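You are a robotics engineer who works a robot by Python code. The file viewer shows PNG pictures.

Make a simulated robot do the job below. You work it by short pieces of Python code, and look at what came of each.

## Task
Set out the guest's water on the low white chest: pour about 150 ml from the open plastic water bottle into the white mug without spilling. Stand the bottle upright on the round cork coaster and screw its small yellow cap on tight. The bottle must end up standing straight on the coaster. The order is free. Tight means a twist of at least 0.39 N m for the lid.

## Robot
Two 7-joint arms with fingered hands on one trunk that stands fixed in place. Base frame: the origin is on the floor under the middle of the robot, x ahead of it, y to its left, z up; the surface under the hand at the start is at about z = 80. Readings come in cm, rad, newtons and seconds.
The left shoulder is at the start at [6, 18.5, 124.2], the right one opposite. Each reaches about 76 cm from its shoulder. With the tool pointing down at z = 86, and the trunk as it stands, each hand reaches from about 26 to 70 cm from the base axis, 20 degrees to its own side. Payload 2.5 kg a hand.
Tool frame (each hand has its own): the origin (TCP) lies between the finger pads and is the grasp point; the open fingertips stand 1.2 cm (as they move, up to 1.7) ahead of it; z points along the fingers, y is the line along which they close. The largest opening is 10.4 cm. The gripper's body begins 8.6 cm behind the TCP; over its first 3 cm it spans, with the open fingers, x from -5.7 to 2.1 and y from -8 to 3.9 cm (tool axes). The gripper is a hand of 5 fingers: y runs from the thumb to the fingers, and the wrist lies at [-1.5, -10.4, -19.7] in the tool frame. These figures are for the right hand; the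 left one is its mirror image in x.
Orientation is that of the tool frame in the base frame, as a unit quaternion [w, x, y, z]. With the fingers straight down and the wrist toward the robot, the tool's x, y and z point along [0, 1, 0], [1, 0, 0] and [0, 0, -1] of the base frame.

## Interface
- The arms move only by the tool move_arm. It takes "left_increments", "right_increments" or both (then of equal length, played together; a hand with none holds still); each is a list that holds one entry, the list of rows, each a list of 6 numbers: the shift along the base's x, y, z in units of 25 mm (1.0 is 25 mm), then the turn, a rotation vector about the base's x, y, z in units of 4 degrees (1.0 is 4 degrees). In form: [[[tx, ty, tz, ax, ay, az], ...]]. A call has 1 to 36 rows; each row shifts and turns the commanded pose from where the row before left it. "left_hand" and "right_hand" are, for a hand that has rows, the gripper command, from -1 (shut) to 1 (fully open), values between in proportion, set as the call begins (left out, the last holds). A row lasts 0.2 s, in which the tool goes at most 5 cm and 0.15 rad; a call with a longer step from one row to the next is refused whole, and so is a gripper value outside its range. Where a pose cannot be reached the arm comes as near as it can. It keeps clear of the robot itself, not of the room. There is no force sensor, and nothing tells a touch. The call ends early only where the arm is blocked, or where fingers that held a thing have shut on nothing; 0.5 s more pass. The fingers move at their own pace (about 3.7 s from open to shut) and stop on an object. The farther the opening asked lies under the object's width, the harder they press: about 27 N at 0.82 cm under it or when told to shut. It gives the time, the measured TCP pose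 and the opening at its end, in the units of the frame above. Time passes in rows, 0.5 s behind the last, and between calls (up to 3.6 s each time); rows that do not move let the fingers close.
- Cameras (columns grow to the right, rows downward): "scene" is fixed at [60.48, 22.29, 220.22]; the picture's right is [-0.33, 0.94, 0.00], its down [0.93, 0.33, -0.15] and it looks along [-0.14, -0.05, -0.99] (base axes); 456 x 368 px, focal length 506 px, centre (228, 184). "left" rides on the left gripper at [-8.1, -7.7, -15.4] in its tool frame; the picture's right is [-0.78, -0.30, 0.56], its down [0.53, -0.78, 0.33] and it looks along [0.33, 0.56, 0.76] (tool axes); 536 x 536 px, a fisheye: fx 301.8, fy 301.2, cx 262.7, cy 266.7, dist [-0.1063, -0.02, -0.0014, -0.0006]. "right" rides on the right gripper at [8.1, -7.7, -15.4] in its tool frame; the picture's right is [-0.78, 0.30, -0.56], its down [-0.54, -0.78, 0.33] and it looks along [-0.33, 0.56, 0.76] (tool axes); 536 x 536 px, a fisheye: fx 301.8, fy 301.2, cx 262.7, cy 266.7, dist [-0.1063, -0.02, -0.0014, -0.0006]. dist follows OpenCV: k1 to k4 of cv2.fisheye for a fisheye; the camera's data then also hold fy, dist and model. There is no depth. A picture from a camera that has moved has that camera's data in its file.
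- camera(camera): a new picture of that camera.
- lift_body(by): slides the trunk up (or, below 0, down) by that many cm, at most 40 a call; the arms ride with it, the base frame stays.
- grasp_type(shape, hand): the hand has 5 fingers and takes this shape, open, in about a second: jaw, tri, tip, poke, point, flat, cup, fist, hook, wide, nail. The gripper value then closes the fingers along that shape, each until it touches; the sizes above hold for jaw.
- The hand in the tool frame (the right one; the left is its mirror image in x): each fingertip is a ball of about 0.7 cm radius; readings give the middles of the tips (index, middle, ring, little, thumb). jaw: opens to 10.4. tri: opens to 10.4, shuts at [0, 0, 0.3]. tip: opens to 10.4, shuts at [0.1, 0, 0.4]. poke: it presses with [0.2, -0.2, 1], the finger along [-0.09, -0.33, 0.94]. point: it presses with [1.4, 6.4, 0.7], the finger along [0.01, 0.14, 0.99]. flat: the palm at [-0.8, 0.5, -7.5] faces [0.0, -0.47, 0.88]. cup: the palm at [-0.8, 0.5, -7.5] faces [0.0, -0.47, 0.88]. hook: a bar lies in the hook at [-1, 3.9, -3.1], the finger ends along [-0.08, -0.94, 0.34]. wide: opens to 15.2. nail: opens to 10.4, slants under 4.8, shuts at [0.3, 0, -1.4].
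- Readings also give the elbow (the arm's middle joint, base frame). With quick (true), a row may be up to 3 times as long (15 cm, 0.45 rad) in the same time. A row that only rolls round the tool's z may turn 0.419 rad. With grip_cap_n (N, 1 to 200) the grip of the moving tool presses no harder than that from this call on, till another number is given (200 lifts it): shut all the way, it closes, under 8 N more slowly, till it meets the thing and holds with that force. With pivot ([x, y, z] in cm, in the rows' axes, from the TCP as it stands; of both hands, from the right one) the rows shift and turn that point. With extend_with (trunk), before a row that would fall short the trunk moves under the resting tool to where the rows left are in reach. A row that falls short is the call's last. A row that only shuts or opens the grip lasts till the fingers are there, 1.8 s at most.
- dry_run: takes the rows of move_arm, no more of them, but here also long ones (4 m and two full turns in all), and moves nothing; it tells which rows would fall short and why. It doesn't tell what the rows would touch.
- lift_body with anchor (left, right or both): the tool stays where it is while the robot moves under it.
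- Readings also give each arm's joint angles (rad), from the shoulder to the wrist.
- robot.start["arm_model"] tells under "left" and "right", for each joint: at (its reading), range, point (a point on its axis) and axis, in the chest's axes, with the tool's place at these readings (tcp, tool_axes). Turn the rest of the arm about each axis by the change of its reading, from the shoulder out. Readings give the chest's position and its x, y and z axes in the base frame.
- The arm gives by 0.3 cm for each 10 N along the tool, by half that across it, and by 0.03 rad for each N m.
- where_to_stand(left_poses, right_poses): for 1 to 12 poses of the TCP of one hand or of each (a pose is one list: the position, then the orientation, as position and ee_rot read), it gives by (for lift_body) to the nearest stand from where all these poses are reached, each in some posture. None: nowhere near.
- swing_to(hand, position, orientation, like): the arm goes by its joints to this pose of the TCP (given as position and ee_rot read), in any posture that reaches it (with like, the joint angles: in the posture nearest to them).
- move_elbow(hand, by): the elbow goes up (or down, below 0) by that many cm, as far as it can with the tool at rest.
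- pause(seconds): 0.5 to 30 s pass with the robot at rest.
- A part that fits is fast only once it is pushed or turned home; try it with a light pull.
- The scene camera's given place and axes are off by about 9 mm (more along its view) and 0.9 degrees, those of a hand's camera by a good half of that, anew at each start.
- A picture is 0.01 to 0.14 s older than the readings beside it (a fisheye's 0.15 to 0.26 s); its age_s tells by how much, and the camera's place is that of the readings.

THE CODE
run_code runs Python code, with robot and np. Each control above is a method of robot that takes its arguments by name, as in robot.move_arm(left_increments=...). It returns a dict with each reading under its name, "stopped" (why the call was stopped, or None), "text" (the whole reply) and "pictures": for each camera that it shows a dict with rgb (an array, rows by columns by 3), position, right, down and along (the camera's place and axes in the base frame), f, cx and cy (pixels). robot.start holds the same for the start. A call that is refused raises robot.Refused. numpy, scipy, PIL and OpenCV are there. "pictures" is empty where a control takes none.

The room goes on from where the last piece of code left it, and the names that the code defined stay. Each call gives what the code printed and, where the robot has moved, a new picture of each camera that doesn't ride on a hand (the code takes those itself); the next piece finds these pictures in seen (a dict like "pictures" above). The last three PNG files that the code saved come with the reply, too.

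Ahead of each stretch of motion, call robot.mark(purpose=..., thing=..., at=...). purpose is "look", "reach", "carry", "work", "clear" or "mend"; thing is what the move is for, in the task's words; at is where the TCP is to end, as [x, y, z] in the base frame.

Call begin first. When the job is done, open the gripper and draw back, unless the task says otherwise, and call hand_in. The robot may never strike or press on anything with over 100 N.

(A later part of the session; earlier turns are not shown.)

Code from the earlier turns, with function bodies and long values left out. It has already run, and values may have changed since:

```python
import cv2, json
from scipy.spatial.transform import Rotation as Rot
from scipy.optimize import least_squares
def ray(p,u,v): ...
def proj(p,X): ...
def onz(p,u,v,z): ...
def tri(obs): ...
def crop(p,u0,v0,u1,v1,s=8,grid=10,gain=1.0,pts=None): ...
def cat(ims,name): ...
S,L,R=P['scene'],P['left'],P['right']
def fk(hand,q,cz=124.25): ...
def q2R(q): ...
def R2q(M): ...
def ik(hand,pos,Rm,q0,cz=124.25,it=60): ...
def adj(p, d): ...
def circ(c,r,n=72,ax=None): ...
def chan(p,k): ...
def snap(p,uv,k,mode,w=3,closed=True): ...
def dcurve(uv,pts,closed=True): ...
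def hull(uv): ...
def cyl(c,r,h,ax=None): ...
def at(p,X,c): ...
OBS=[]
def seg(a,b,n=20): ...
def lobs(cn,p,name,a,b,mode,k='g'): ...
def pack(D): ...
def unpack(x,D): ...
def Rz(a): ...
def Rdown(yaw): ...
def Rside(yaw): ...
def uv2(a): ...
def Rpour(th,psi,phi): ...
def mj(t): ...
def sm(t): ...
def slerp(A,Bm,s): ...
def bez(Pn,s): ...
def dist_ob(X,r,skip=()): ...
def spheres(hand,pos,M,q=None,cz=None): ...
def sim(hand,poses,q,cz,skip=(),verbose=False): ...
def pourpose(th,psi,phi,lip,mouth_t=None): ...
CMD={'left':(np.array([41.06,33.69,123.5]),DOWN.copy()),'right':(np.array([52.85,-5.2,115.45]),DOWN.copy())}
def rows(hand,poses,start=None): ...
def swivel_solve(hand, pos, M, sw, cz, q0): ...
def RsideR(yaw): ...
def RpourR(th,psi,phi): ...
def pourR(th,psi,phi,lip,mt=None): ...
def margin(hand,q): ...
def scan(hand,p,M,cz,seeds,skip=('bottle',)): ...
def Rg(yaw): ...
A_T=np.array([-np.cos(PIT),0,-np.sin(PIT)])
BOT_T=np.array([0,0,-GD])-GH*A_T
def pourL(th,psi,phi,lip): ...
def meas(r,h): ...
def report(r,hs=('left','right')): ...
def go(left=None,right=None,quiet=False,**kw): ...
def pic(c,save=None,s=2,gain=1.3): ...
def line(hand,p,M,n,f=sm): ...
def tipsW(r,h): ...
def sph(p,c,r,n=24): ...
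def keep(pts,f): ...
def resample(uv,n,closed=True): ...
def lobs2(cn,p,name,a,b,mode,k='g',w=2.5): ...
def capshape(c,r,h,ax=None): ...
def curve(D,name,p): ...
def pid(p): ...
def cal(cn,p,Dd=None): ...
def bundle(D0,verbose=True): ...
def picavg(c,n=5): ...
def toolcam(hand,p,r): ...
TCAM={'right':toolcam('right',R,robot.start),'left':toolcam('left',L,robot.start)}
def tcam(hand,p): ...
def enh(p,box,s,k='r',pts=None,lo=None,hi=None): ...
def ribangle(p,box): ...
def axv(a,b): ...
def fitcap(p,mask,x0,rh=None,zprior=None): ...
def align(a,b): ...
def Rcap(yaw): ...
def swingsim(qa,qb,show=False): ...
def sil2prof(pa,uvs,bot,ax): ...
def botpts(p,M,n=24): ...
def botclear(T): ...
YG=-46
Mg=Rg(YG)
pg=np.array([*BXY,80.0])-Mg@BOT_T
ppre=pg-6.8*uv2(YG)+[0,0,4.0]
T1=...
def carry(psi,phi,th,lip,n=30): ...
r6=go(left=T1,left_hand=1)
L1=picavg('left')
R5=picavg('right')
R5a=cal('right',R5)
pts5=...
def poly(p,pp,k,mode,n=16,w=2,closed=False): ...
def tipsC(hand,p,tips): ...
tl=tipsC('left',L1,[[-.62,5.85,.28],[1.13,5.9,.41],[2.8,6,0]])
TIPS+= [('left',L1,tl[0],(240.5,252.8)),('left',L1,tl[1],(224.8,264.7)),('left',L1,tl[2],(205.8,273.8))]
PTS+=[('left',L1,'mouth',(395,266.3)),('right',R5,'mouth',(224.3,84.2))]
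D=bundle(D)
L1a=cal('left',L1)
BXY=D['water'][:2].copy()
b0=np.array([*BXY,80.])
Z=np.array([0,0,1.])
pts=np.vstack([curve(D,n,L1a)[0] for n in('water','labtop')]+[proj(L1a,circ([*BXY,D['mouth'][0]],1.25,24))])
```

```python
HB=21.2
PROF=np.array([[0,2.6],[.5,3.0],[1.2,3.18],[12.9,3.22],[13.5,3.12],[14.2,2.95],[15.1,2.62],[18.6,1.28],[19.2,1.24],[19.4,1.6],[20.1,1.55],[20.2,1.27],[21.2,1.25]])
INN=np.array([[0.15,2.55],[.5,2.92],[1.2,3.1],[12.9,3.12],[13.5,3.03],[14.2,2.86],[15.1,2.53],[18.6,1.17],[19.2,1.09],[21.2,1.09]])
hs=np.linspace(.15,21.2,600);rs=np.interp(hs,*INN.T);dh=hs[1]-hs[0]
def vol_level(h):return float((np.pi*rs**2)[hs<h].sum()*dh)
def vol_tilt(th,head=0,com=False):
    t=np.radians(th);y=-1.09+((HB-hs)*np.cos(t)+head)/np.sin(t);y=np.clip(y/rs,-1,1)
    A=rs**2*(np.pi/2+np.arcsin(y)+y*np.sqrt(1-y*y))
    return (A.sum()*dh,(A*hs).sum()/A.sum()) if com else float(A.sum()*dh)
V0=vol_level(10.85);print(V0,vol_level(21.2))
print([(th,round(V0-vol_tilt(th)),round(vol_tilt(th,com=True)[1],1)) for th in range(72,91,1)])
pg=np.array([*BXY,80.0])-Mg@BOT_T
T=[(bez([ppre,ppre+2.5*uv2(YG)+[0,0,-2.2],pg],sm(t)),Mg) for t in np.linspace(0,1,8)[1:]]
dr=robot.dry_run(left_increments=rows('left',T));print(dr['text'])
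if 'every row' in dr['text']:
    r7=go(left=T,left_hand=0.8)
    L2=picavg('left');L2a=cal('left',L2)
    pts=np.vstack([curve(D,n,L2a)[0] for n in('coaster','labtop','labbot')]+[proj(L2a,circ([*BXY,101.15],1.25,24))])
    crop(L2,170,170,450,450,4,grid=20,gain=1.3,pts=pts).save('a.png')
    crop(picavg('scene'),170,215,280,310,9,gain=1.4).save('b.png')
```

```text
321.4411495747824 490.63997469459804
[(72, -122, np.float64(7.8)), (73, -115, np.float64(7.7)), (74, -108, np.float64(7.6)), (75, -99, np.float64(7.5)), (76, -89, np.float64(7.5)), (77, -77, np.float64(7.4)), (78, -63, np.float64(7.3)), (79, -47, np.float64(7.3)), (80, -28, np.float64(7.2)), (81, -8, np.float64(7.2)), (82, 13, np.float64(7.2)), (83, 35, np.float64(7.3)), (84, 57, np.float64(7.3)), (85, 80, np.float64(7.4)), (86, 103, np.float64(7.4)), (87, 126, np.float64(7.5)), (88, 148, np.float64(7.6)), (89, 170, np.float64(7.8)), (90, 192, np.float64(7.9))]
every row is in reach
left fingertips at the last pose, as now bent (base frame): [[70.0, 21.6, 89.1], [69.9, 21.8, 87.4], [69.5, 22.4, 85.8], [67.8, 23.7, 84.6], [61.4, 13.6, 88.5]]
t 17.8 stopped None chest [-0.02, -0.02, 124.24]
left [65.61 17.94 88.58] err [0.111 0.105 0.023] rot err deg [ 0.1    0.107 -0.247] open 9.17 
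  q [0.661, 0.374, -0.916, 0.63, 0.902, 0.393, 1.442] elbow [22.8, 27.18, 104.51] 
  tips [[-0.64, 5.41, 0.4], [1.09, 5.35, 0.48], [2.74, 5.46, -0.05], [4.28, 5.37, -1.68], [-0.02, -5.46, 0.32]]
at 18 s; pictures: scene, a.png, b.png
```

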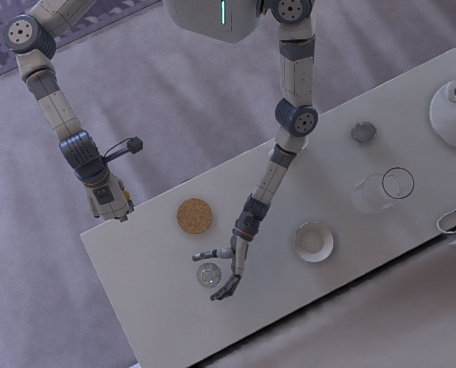

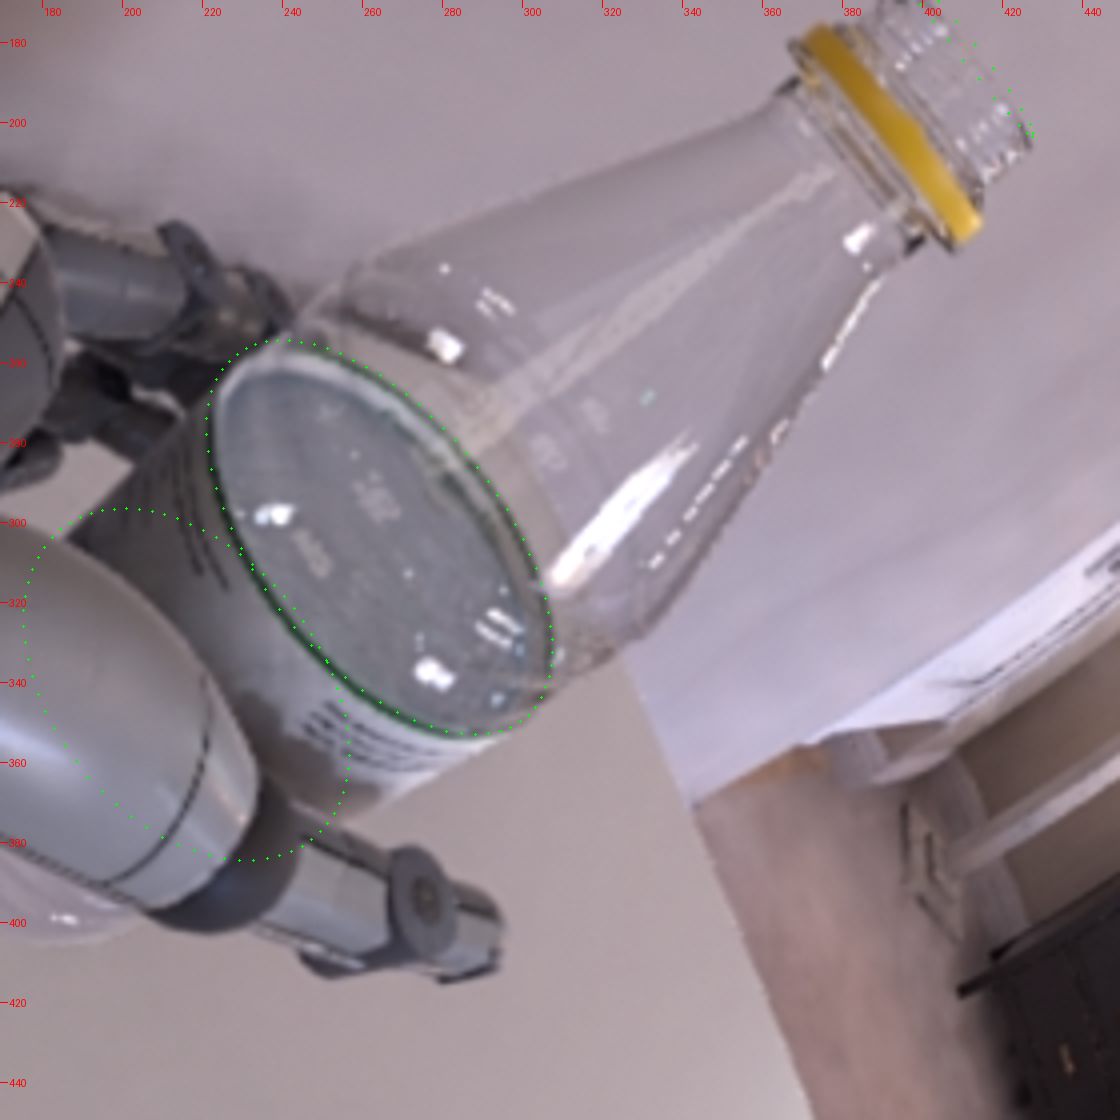

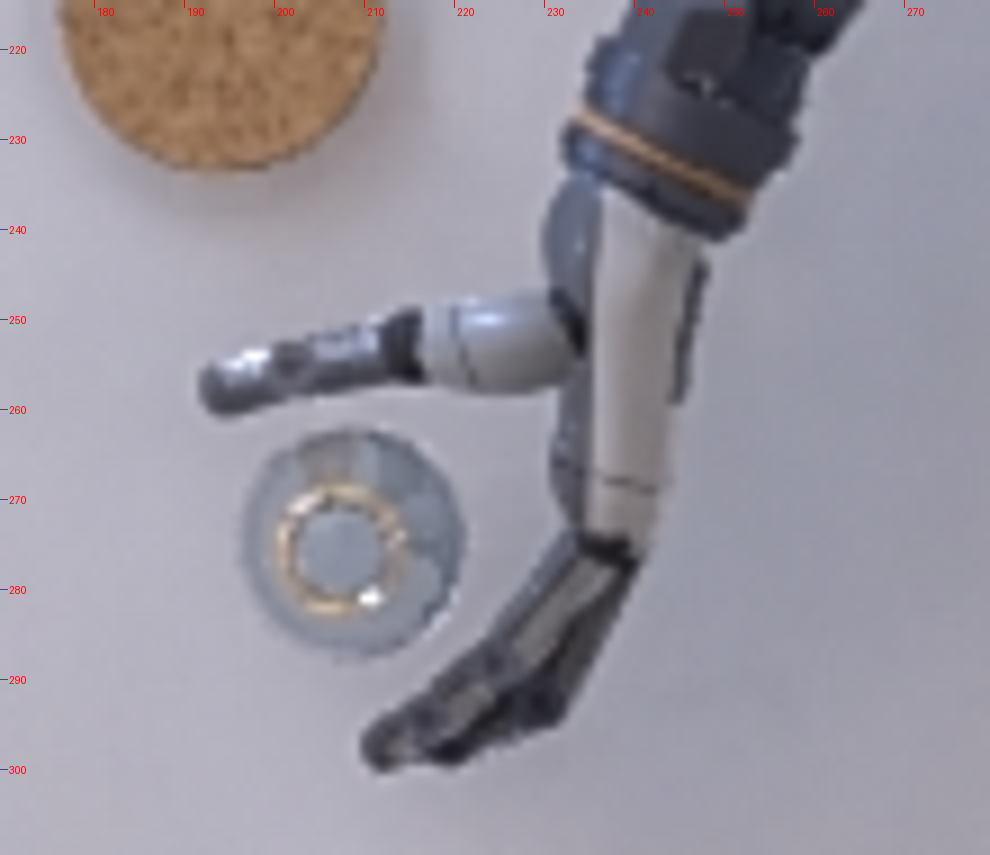

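```python
r8=go(left=[CMD['left']],left_hand=-1,grip_cap_n=26)
L3=picavg('left');L3a=cal('left',L3)
pts=np.vstack([curve(D,n,L3a)[0] for n in('coaster','labtop','labbot')]+[proj(L3a,circ([*BXY,101.15],1.25,24))])
crop(L3,160,150,450,440,4,grid=20,gain=1.3,pts=pts).save('a.png')
R6=picavg('right')
cat([crop(picavg('scene'),180,225,270,310,7,gain=1.4),crop(R6,110,65,250,200,5,gain=1.2)],'b.png')
```

```text
t 20.1 stopped None chest [-0.01, -0.02, 124.24]
left [65.63 17.98 88.6 ] err [0.131 0.145 0.043] rot err deg [ 0.334 -0.168 -0.278] open 4.54 
  q [0.663, 0.374, -0.918, 0.628, 0.901, 0.394, 1.442] elbow [22.8, 27.18, 104.51] 
  tips [[-0.56, 2.89, 0.33], [1.16, 3.11, 0.38], [2.82, 3.14, 0.0], [4.31, 3.26, -1.27], [-0.13, -3.09, 0.24]]
at 20 s; pictures: scene, a.png, b.png
```

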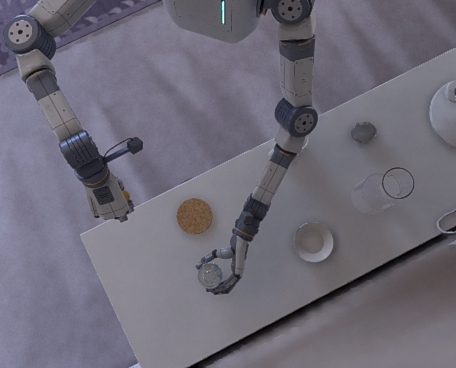

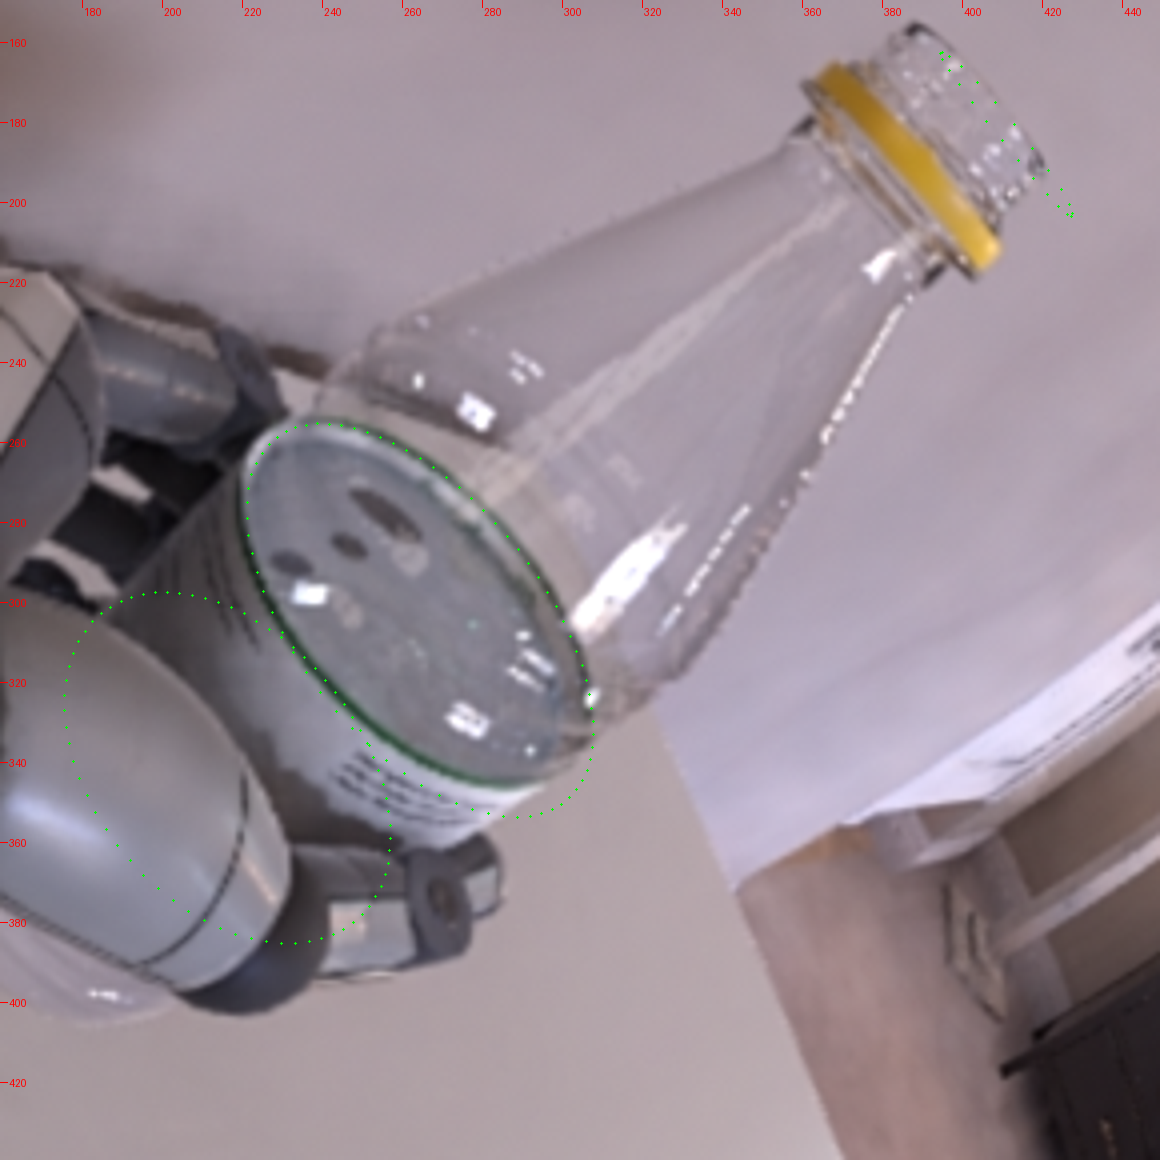

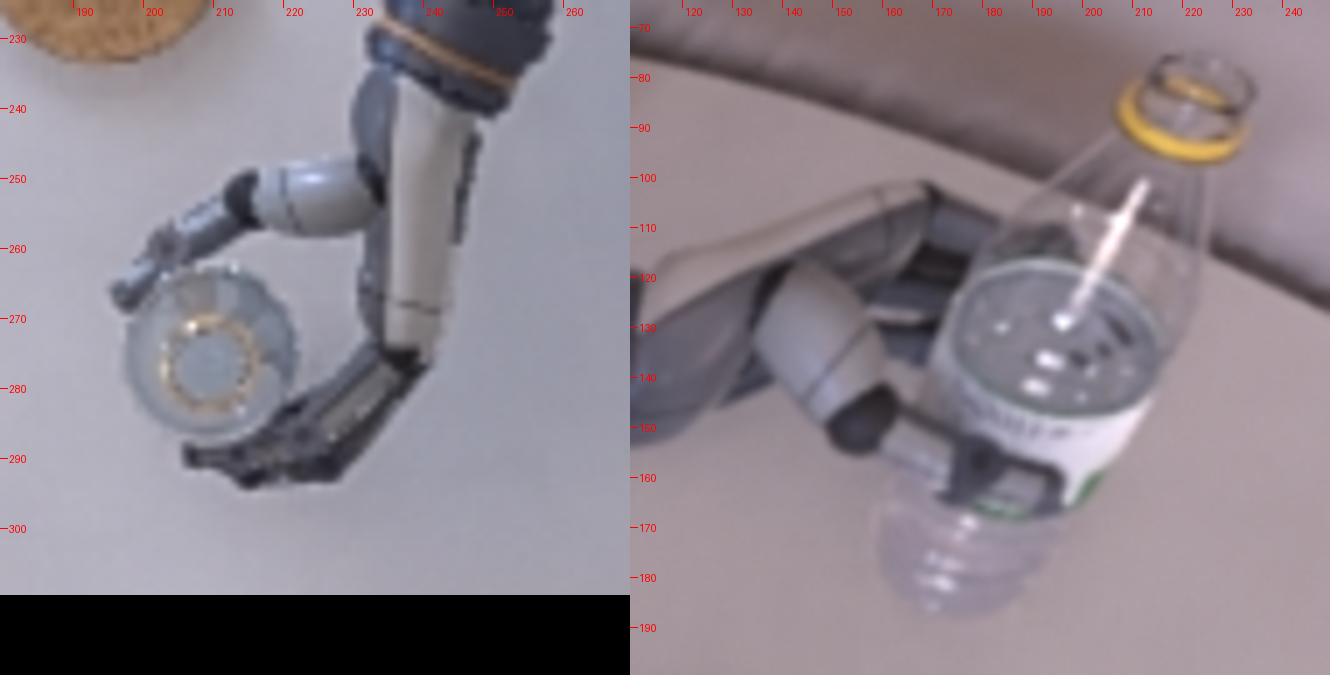

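```python
robot.mark(purpose='carry',thing='open plastic water bottle',at=[35,32.5,94])
p0=CMD['left'][0];pl=p0+[-1.2,-0.3,5]
r9=go(left=[(bez([p0,p0+[0,0,2.5],pl],sm(t)),Mg) for t in np.linspace(0,1,6)[1:]])
L4=picavg('left');R7=picavg('right');S4=picavg('scene')
TCAM['left']['position']=np.array([-7.98,-7.67,-15.5])
def toolpose(hand,p):
    t=TCAM[hand];Mt=np.stack([t['right'],t['down'],t['along']],1);Mw=np.stack([p['right'],p['down'],p['along']],1)
    M=Rot.from_matrix(Mw@Mt.T).as_matrix();return p['position']-M@t['position'],M
def yellow(p):
    a=p['rgb'].astype(float);return ((a[...,0]+a[...,1])/2-a[...,2])/(a[...,:2].mean(2)+10)
def ycent(p,box,th=0.35):
    Y=yellow(p)[box[1]:box[3],box[0]:box[2]];Y=cv2.resize(Y,None,fx=4,fy=4,interpolation=cv2.INTER_LINEAR)
    n,lab,st,_=cv2.connectedComponentsWithStats((Y>th).astype(np.uint8));k=1+st[1:,4].argmax()
    v,u=np.nonzero(lab==k);X=np.stack([(u+.5)/4-.5+box[0],(v+.5)/4-.5+box[1]],1);c=X.mean(0)
    w,V=np.linalg.eigh(np.cov(X.T));e=V[:,1]*np.sign(V[1,1]);s=(X-c)@e
    return c,s.max()-s.min(),np.degrees(np.arctan2(e[1],e[0]))
def ringmodel(pa,bot,ax,h=19.85,r=1.55):
    c=bot+h*ax;v=pa['position']-c;v-=ax*(v@ax);v/=np.linalg.norm(v);w=np.cross(ax,v)
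    t=np.linspace(-1.47,1.47,31);uv=proj(pa,c+r*(np.outer(np.cos(t),v)+np.outer(np.sin(t),w)))
    return (uv*np.cos(t)[:,None]).sum(0)/np.cos(t).sum(),np.linalg.norm(uv[0]-uv[-1])
bx=(340,130,450,260)
c2,l2,_=ycent(L2,bx);m2,ml2=ringmodel(L2a,b0,Z);print(c2,l2,m2,ml2)
RB=(c2-m2,l2-ml2)
def fitbottle(Lp,x0=None,extra=(),mask=lambda u,v:True,show='a.png',ring=True):
    t=tcam('left',Lp);c,l,_=ycent(Lp,bx);pt,Mt=toolpose('left',Lp)
    e1=np.array([0,1.,0]);e2=np.cross(A0,e1)
    def pose(x):
        a=A0+x[3]*e1+x[4]*e2;a=a/np.linalg.norm(a);return x[:3]-11.1*a,a
    x=np.r_[B0+11.1*A0,0,0] if x0 is None else np.array(x0)
    for w in(5,2.5,1.5):
        b,a=pose(x);pts=keep(snap(Lp,resample(proj(t,circ(b+11.1*a,3.25,72,a)),60),'g','dark',w),mask)
        def res(x):
            b,a=pose(x);m,ml=ringmodel(t,b,a)
            r=[dcurve(proj(t,circ(b+11.1*a,3.25,72,a)),pts)/1.0]
            if ring:r+=[(m+RB[0]-c)/.5,[(ml+RB[1]-l)/.7]]
            for pa,h,uv,s in extra:r.append((proj(pa,pt+Mt@(b+h*a))[0]-uv)/s)
            return np.concatenate(r)
        s=least_squares(res,x,loss='cauchy',f_scale=1 if w<4 else 4);x=s.x
    b,a=pose(x);aw=Mt@a
    print('x',x[:3],np.degrees(x[3:]),'res',s.fun[len(pts):],'\n world bottom',pt+Mt@b,'mouth',pt+Mt@(b+HB*a),'axis',aw,'tilt',np.degrees(np.arccos(aw[2])))
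    if show:crop(Lp,160,120,470,440,4,grid=20,gain=1.3,pts=np.vstack([proj(t,circ(b+h*a,r,n,a)) for h,r,n in[(11.1,3.25,60),(HB,1.25,24),(19.85,1.55,24)]])).save(show)
    return x,b,a
A0=A_T.copy();B0=BOT_T.copy()
xb2=fitbottle(L2,show=None)
x0=np.r_[B0+11.1*A0+[0,.3,0],0.03,0]
xb3=fitbottle(L3,x0,show=None)
xb4=fitbottle(L4,xb3[0])
pt,Mt=toolpose('left',L4);_,b,a=xb4
def bw(pa,pt,Mt,b,a):return np.vstack([proj(pa,circ(pt+Mt@(b+h*a),r,n,Mt@a)) for h,r,n in[(11.1,3.25,40),(6.42,3.25,40),(HB,1.25,20)]])
R7a=adj(R7,D['right']+D[pid(R5)]);Sa=adj(S,D['scene'])
cat([crop(S4,180,235,240,305,9,gain=1.4,pts=bw(Sa,pt,Mt,b,a)),crop(R7,140,35,260,190,6,gain=1.2,pts=bw(R7a,pt,Mt,b,a))],'b.png')
```

```text
t 21.6 stopped None chest [0.02, -0.01, 124.24]
left [64.4  17.54 93.49] err [ 0.101  0.005 -0.067] rot err deg [-0.113 -0.089  0.298] open 4.01 
  q [0.421, 0.379, -0.424, 1.091, 0.991, 0.054, 0.983] elbow [18.21, 27.79, 101.72] 
  tips [[-0.49, 2.47, 0.27], [1.03, 2.74, 0.28], [2.82, 3.15, 0.06], [4.32, 3.07, -1.13], [-0.07, -2.78, 0.21]]
[393.246 202.379] 63.66805136104246 [393.522 198.711] 65.36405429025582
x [-2.202 -0.11  -1.925] [ 0.186 -0.153] res [-0.315  3.919 -0.642] 
 world bottom [64.467 18.836 79.926] mouth [ 64.628  18.734 101.125] axis [ 0.008 -0.005  1.   ] tilt 0.5157895322809556
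x [-2.105  0.358 -1.755] [2.915 1.91 ] res [-14.04    5.93   -0.483] 
 world bottom [64.844 18.476 79.834] mouth [ 65.159  19.542 101.005] axis [0.015 0.05  0.999] tilt 3.0059487191231278
x [-2.087  0.371 -1.835] [ 9.63  -0.556] res [29.1   19.257 15.02 ] 
 world bottom [62.133 17.671 84.89 ] mouth [ 64.871  19.95  105.789] axis [0.129 0.107 0.986] tilt 9.673772444382596
at 22 s; pictures: scene, a.png, b.png
```

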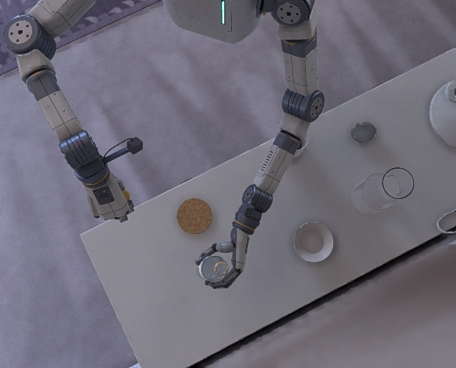

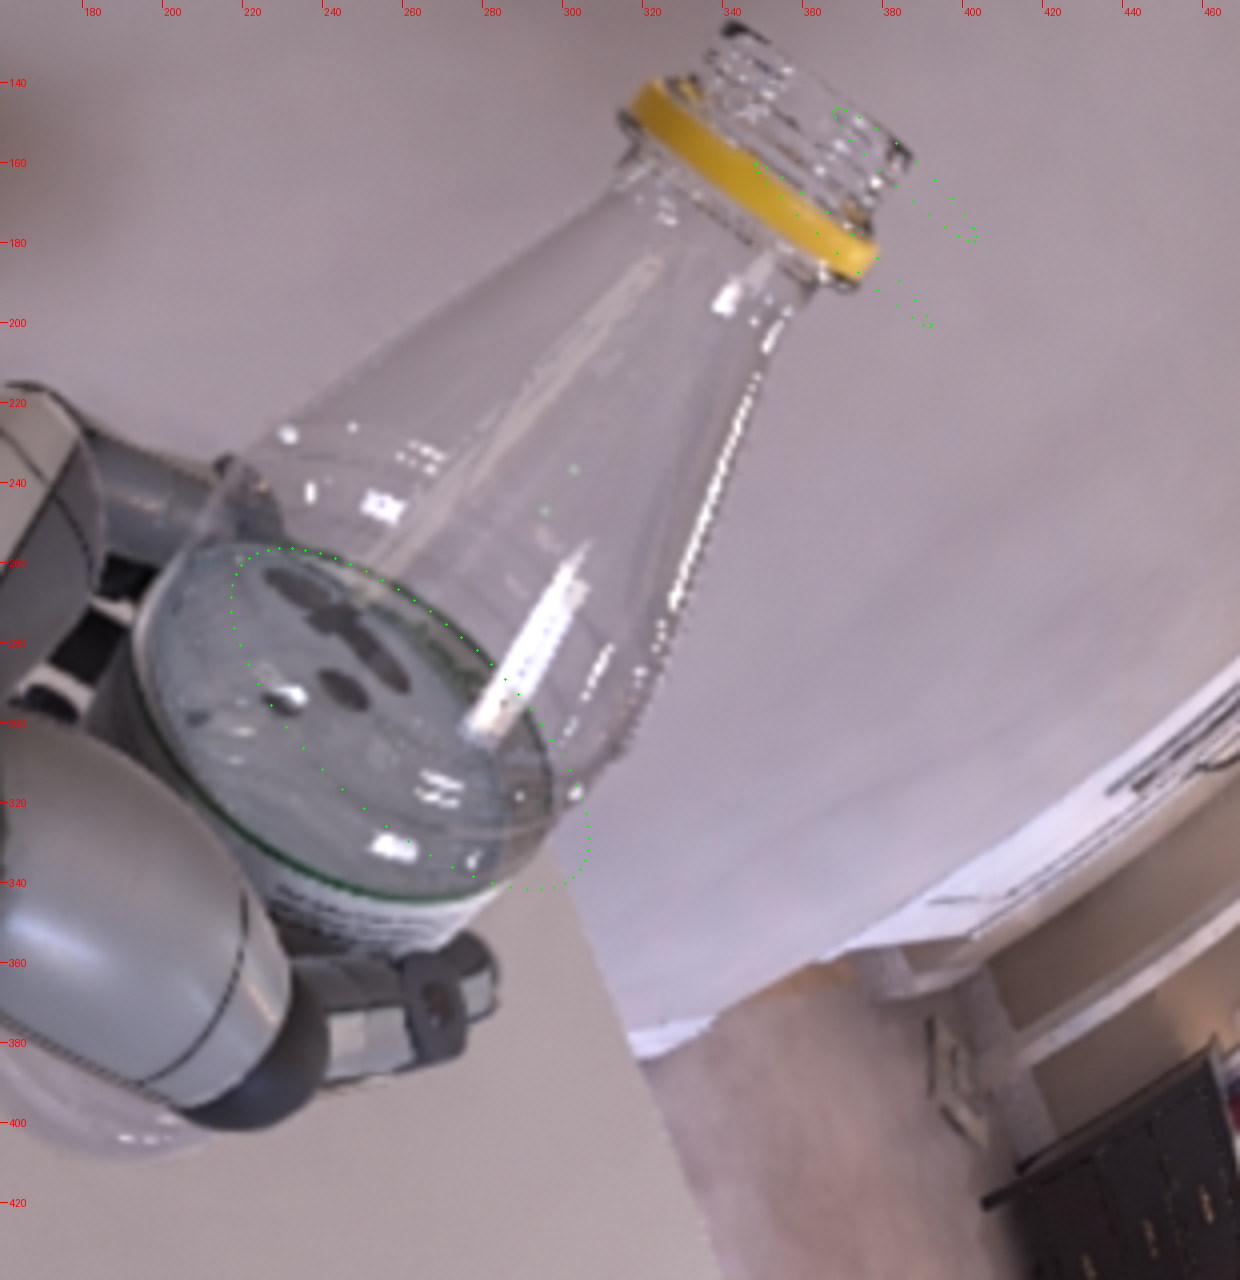

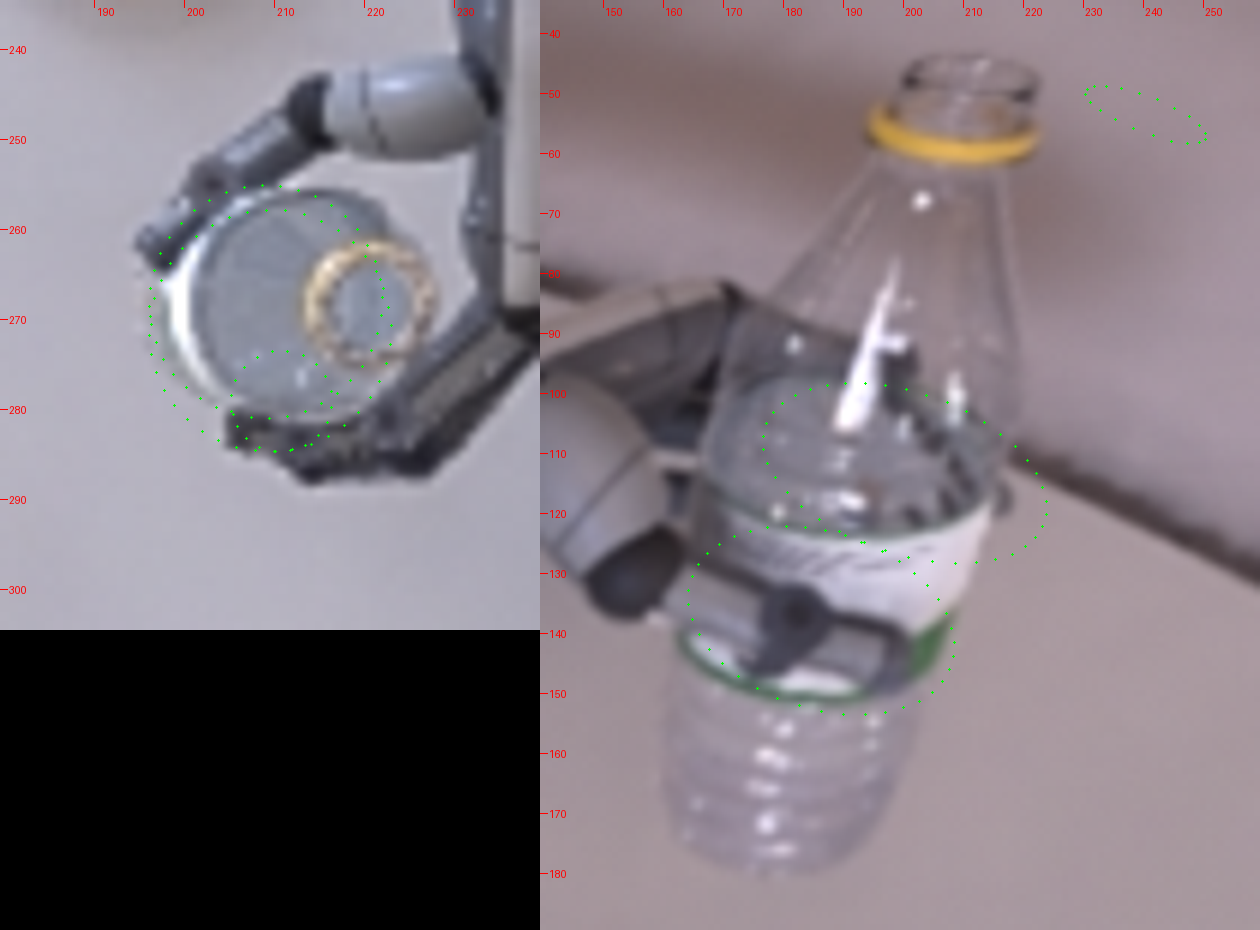

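```python
L5=picavg('left');R8=picavg('right');S5=picavg('scene')
bx=(270,100,450,260)
print(ycent(L4,bx),ycent(L5,bx))
crop(L5,150,110,460,430,4,grid=20,gain=1.3).save('a.png')
cat([crop(S5,180,235,240,305,9,gain=1.4),crop(R8,140,35,260,190,6,gain=1.2)],'b.png')
print(robot.camera(camera='left'). keys())
```

```text
(array([347.258, 165.625]), np.float64(70.75040979806123), np.float64(36.89372796329218)) (array([347.261, 165.628]), np.float64(70.75037941192585), np.float64(36.89193622391249))
dict_keys(['stopped', 'text', 'taken', 'pictures'])
at 22 s; pictures: a.png, b.png
```

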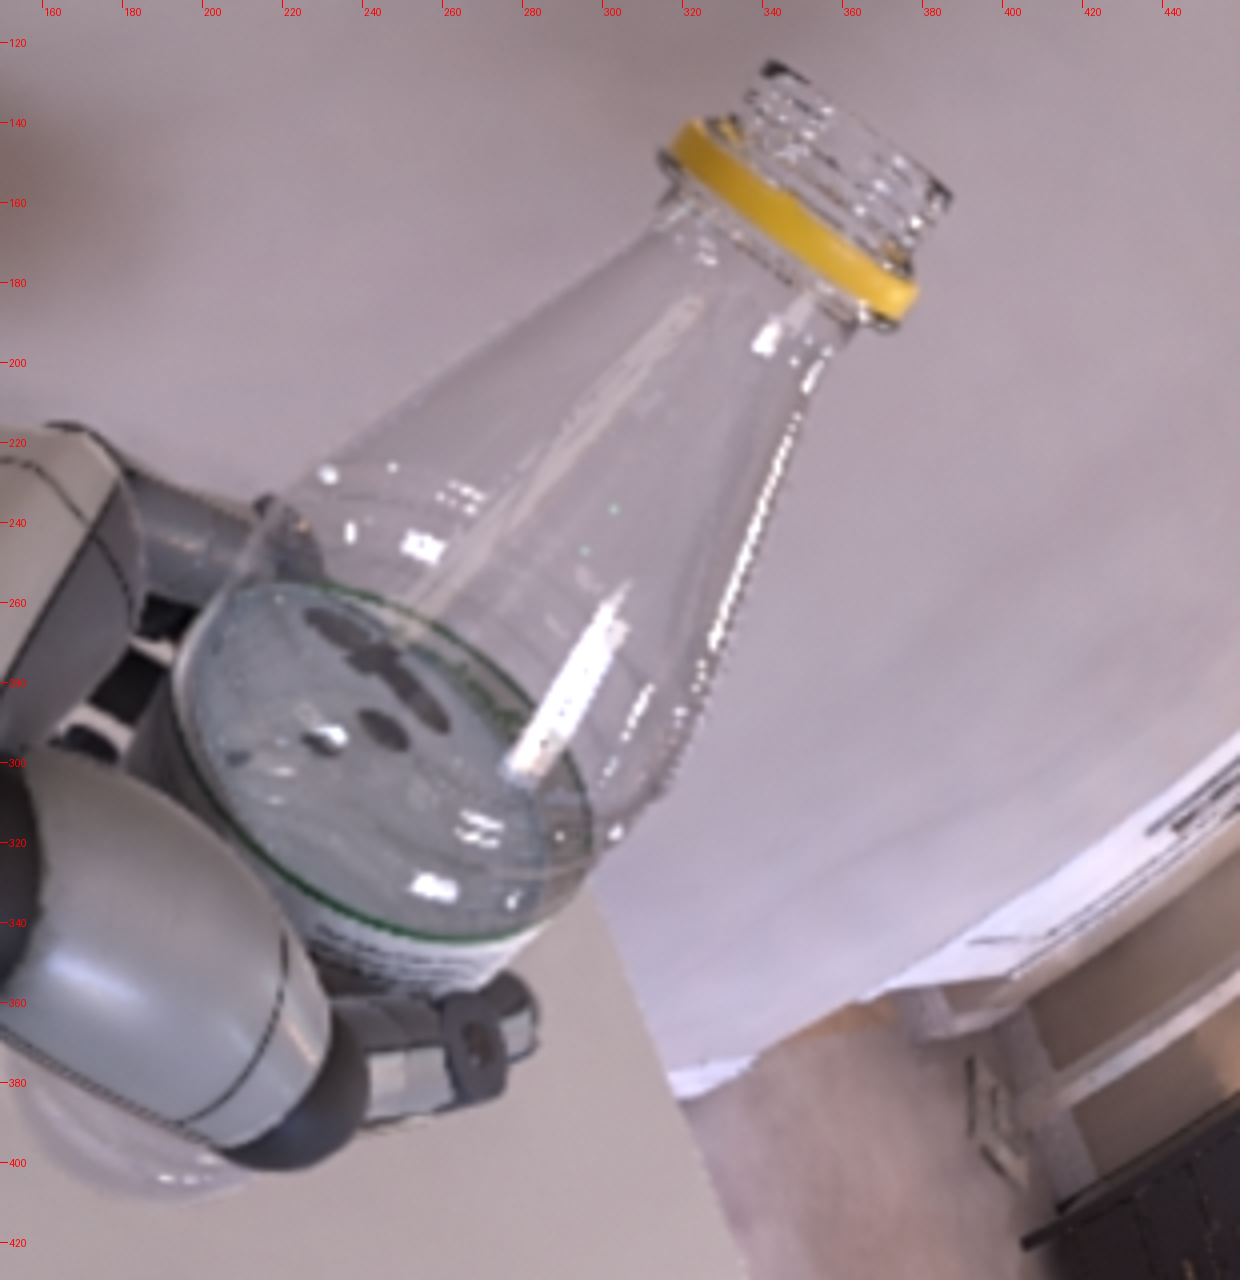

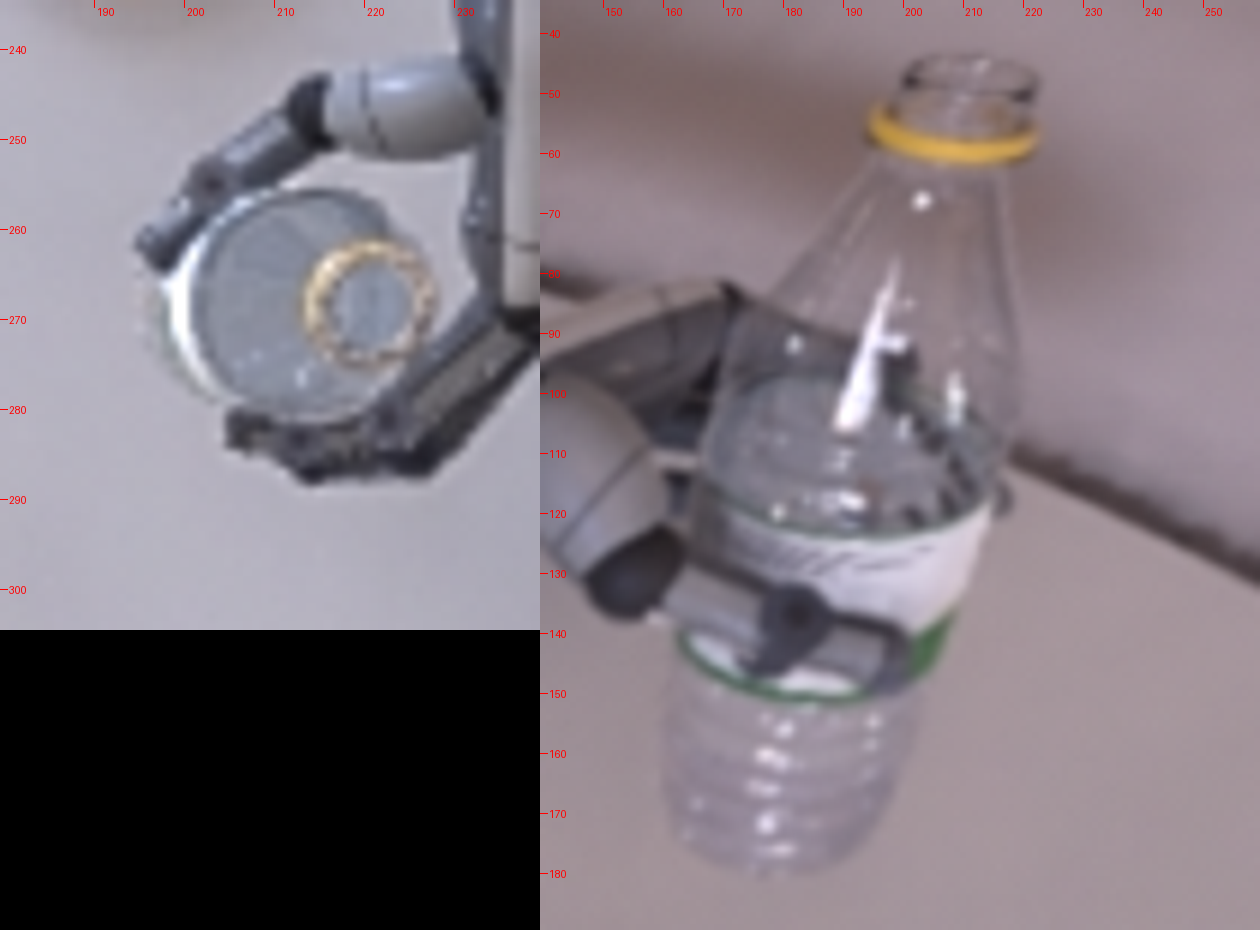

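```python
r10=robot.pause(seconds=1.0);report(r10,['left'])
L5=picavg('left');R8=picavg('right');S5=picavg('scene')
print(ycent(L4,bx),ycent(L5,bx))
def ringmodel(pa,bot,ax,h=19.85,r=1.55):
    c=bot+h*ax;v=pa['position']-c;v=v-ax*(v@ax);v/=np.linalg.norm(v);w=np.cross(ax,v)
    t=np.linspace(-1.47,1.47,31);uv=proj(pa,c+r*(np.outer(np.cos(t),v)+np.outer(np.sin(t),w)))
    return (uv*np.cos(t)[:,None]).sum(0)/np.cos(t).sum(),np.linalg.norm(uv[0]-uv[-1])
def fitbottle(Lp,x0,extra=(),mask=lambda u,v:True,show='a.png',seed=None,box=(150,100,470,420)):
    t=tcam('left',Lp);c,l,_=ycent(Lp,bx);pt,Mt=toolpose('left',Lp)
    e1=np.array([0,1.,0]);e2=np.cross(A0,e1)
    def pose(x):
        a=A0+x[3]*e1+x[4]*e2;a=a/np.linalg.norm(a);return x[:3]-11.1*a,a
    x=np.array(x0,float)
    def res(x):
        b,a=pose(x);m,ml=ringmodel(t,b,a,RH)
        r=[dcurve(proj(t,circ(b+11.1*a,3.25,72,a)),pts)/1.0,(m-c)/.5,[(ml+RL-l)/.7]]
        for pa,h,uv,s in extra:r.append((proj(pa,pt+Mt@(b+h*a))[0]-uv)/s)
        return np.concatenate(r)
    if seed is not None:
        pts=np.array(seed,float);x=least_squares(res,x).x
    else:
        def r0(y):
            xx=x.copy();xx[3:]+=y;xx[:3]+=3*(y[0]*e1+y[1]*e2);m,ml=ringmodel(t,*pose(xx),RH);return np.r_[m-c,ml+RL-l,y*10]
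        y=least_squares(r0,[0,0]).x;x[3:]+=y;x[:3]+=3*(y[0]*e1+y[1]*e2)
    for w in(3.5,2,1.5):
        b,a=pose(x);pts=keep(snap(Lp,resample(proj(t,circ(b+11.1*a,3.25,72,a)),60),'g','dark',w),mask)
        s=least_squares(res,x,loss='soft_l1');x=s.x
    b,a=pose(x);aw=Mt@a
    print('x',x[:3],np.degrees(x[3:]),'res',s.fun[len(pts):],np.median(np.abs(s.fun[:len(pts)])).round(2),'\n world bottom',pt+Mt@b,'mouth',pt+Mt@(b+HB*a),'axis',aw,'tilt',np.degrees(np.arccos(aw[2])))
    if show:crop(Lp,*box,4,grid=20,gain=1.3,pts=np.vstack([proj(t,circ(b+h*a,r,n,a)) for h,r,n in[(11.1,3.25,60),(HB,1.25,24),(19.85,1.55,24)]])).save(show)
    return x,b,a
RH=19.8;RL=-1.5
xb2=fitbottle(L2,xb2[0],show=None)
sd=[(197,300),(212,323),(235,338),(265,344.5),(297,314),(285,287),(260,265),(232,256),(193,282)]
xb4=fitbottle(L4,xb2[0],seed=sd,show=None)
xb5=fitbottle(L5,xb4[0])
pt,Mt=toolpose('left',L5);_,b,a=xb5
cat([crop(S5,180,235,240,305,9,gain=1.4,pts=bw(Sa,pt,Mt,b,a)),crop(R8,140,35,260,190,6,gain=1.2,pts=bw(R7a,pt,Mt,b,a))],'b.png')
print(b,a)
```

```text
t 22.6 stopped None chest [0.01, -0.01, 124.24]
left [64.41 17.53 93.53] err [ 0.111 -0.005 -0.027] rot err deg [-0.113 -0.089  0.298] open 4.02 
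  q [0.421, 0.377, -0.422, 1.091, 0.991, 0.054, 0.983] elbow [18.02, 27.62, 101.99] 
  tips [[-0.53, 2.43, 0.34], [1.03, 2.74, 0.28], [2.82, 3.15, 0.06], [4.19, 3.1, -1.22], [-0.03, -2.8, 0.2]]
(array([347.258, 165.625]), np.float64(70.75040979806123), np.float64(36.89372796329218)) (array([348.45 , 168.109]), np.float64(71.30558908458592), np.float64(37.68458131627855))
x [-2.193 -0.102 -1.905] [-0.109 -0.26 ] res [-0.514 -0.079 -0.439] 0.19 
 world bottom [64.512 18.884 79.914] mouth [ 64.622  18.677 101.113] axis [ 0.005 -0.01   1.   ] tilt 0.6325628334344175
x [-1.654  0.348 -2.963] [ 6.265 10.558] res [-8.13  -0.183 -1.009] 0.35 
 world bottom [63.226 17.453 84.748] mouth [ 62.262  21.741 105.487] axis [-0.045  0.202  0.978] tilt 11.965508006399528
x [-1.603  0.325 -2.94 ] [ 5.631 10.589] res [-9.745 -0.159 -1.27 ] 0.32 
 world bottom [63.317 17.482 84.718] mouth [ 62.161  21.638 105.474] axis [-0.054  0.196  0.979] tilt 11.742414632900735
[ 8.748 -0.742  0.924] [-0.933  0.096 -0.348]
at 23 s; pictures: scene, a.png, b.png
```

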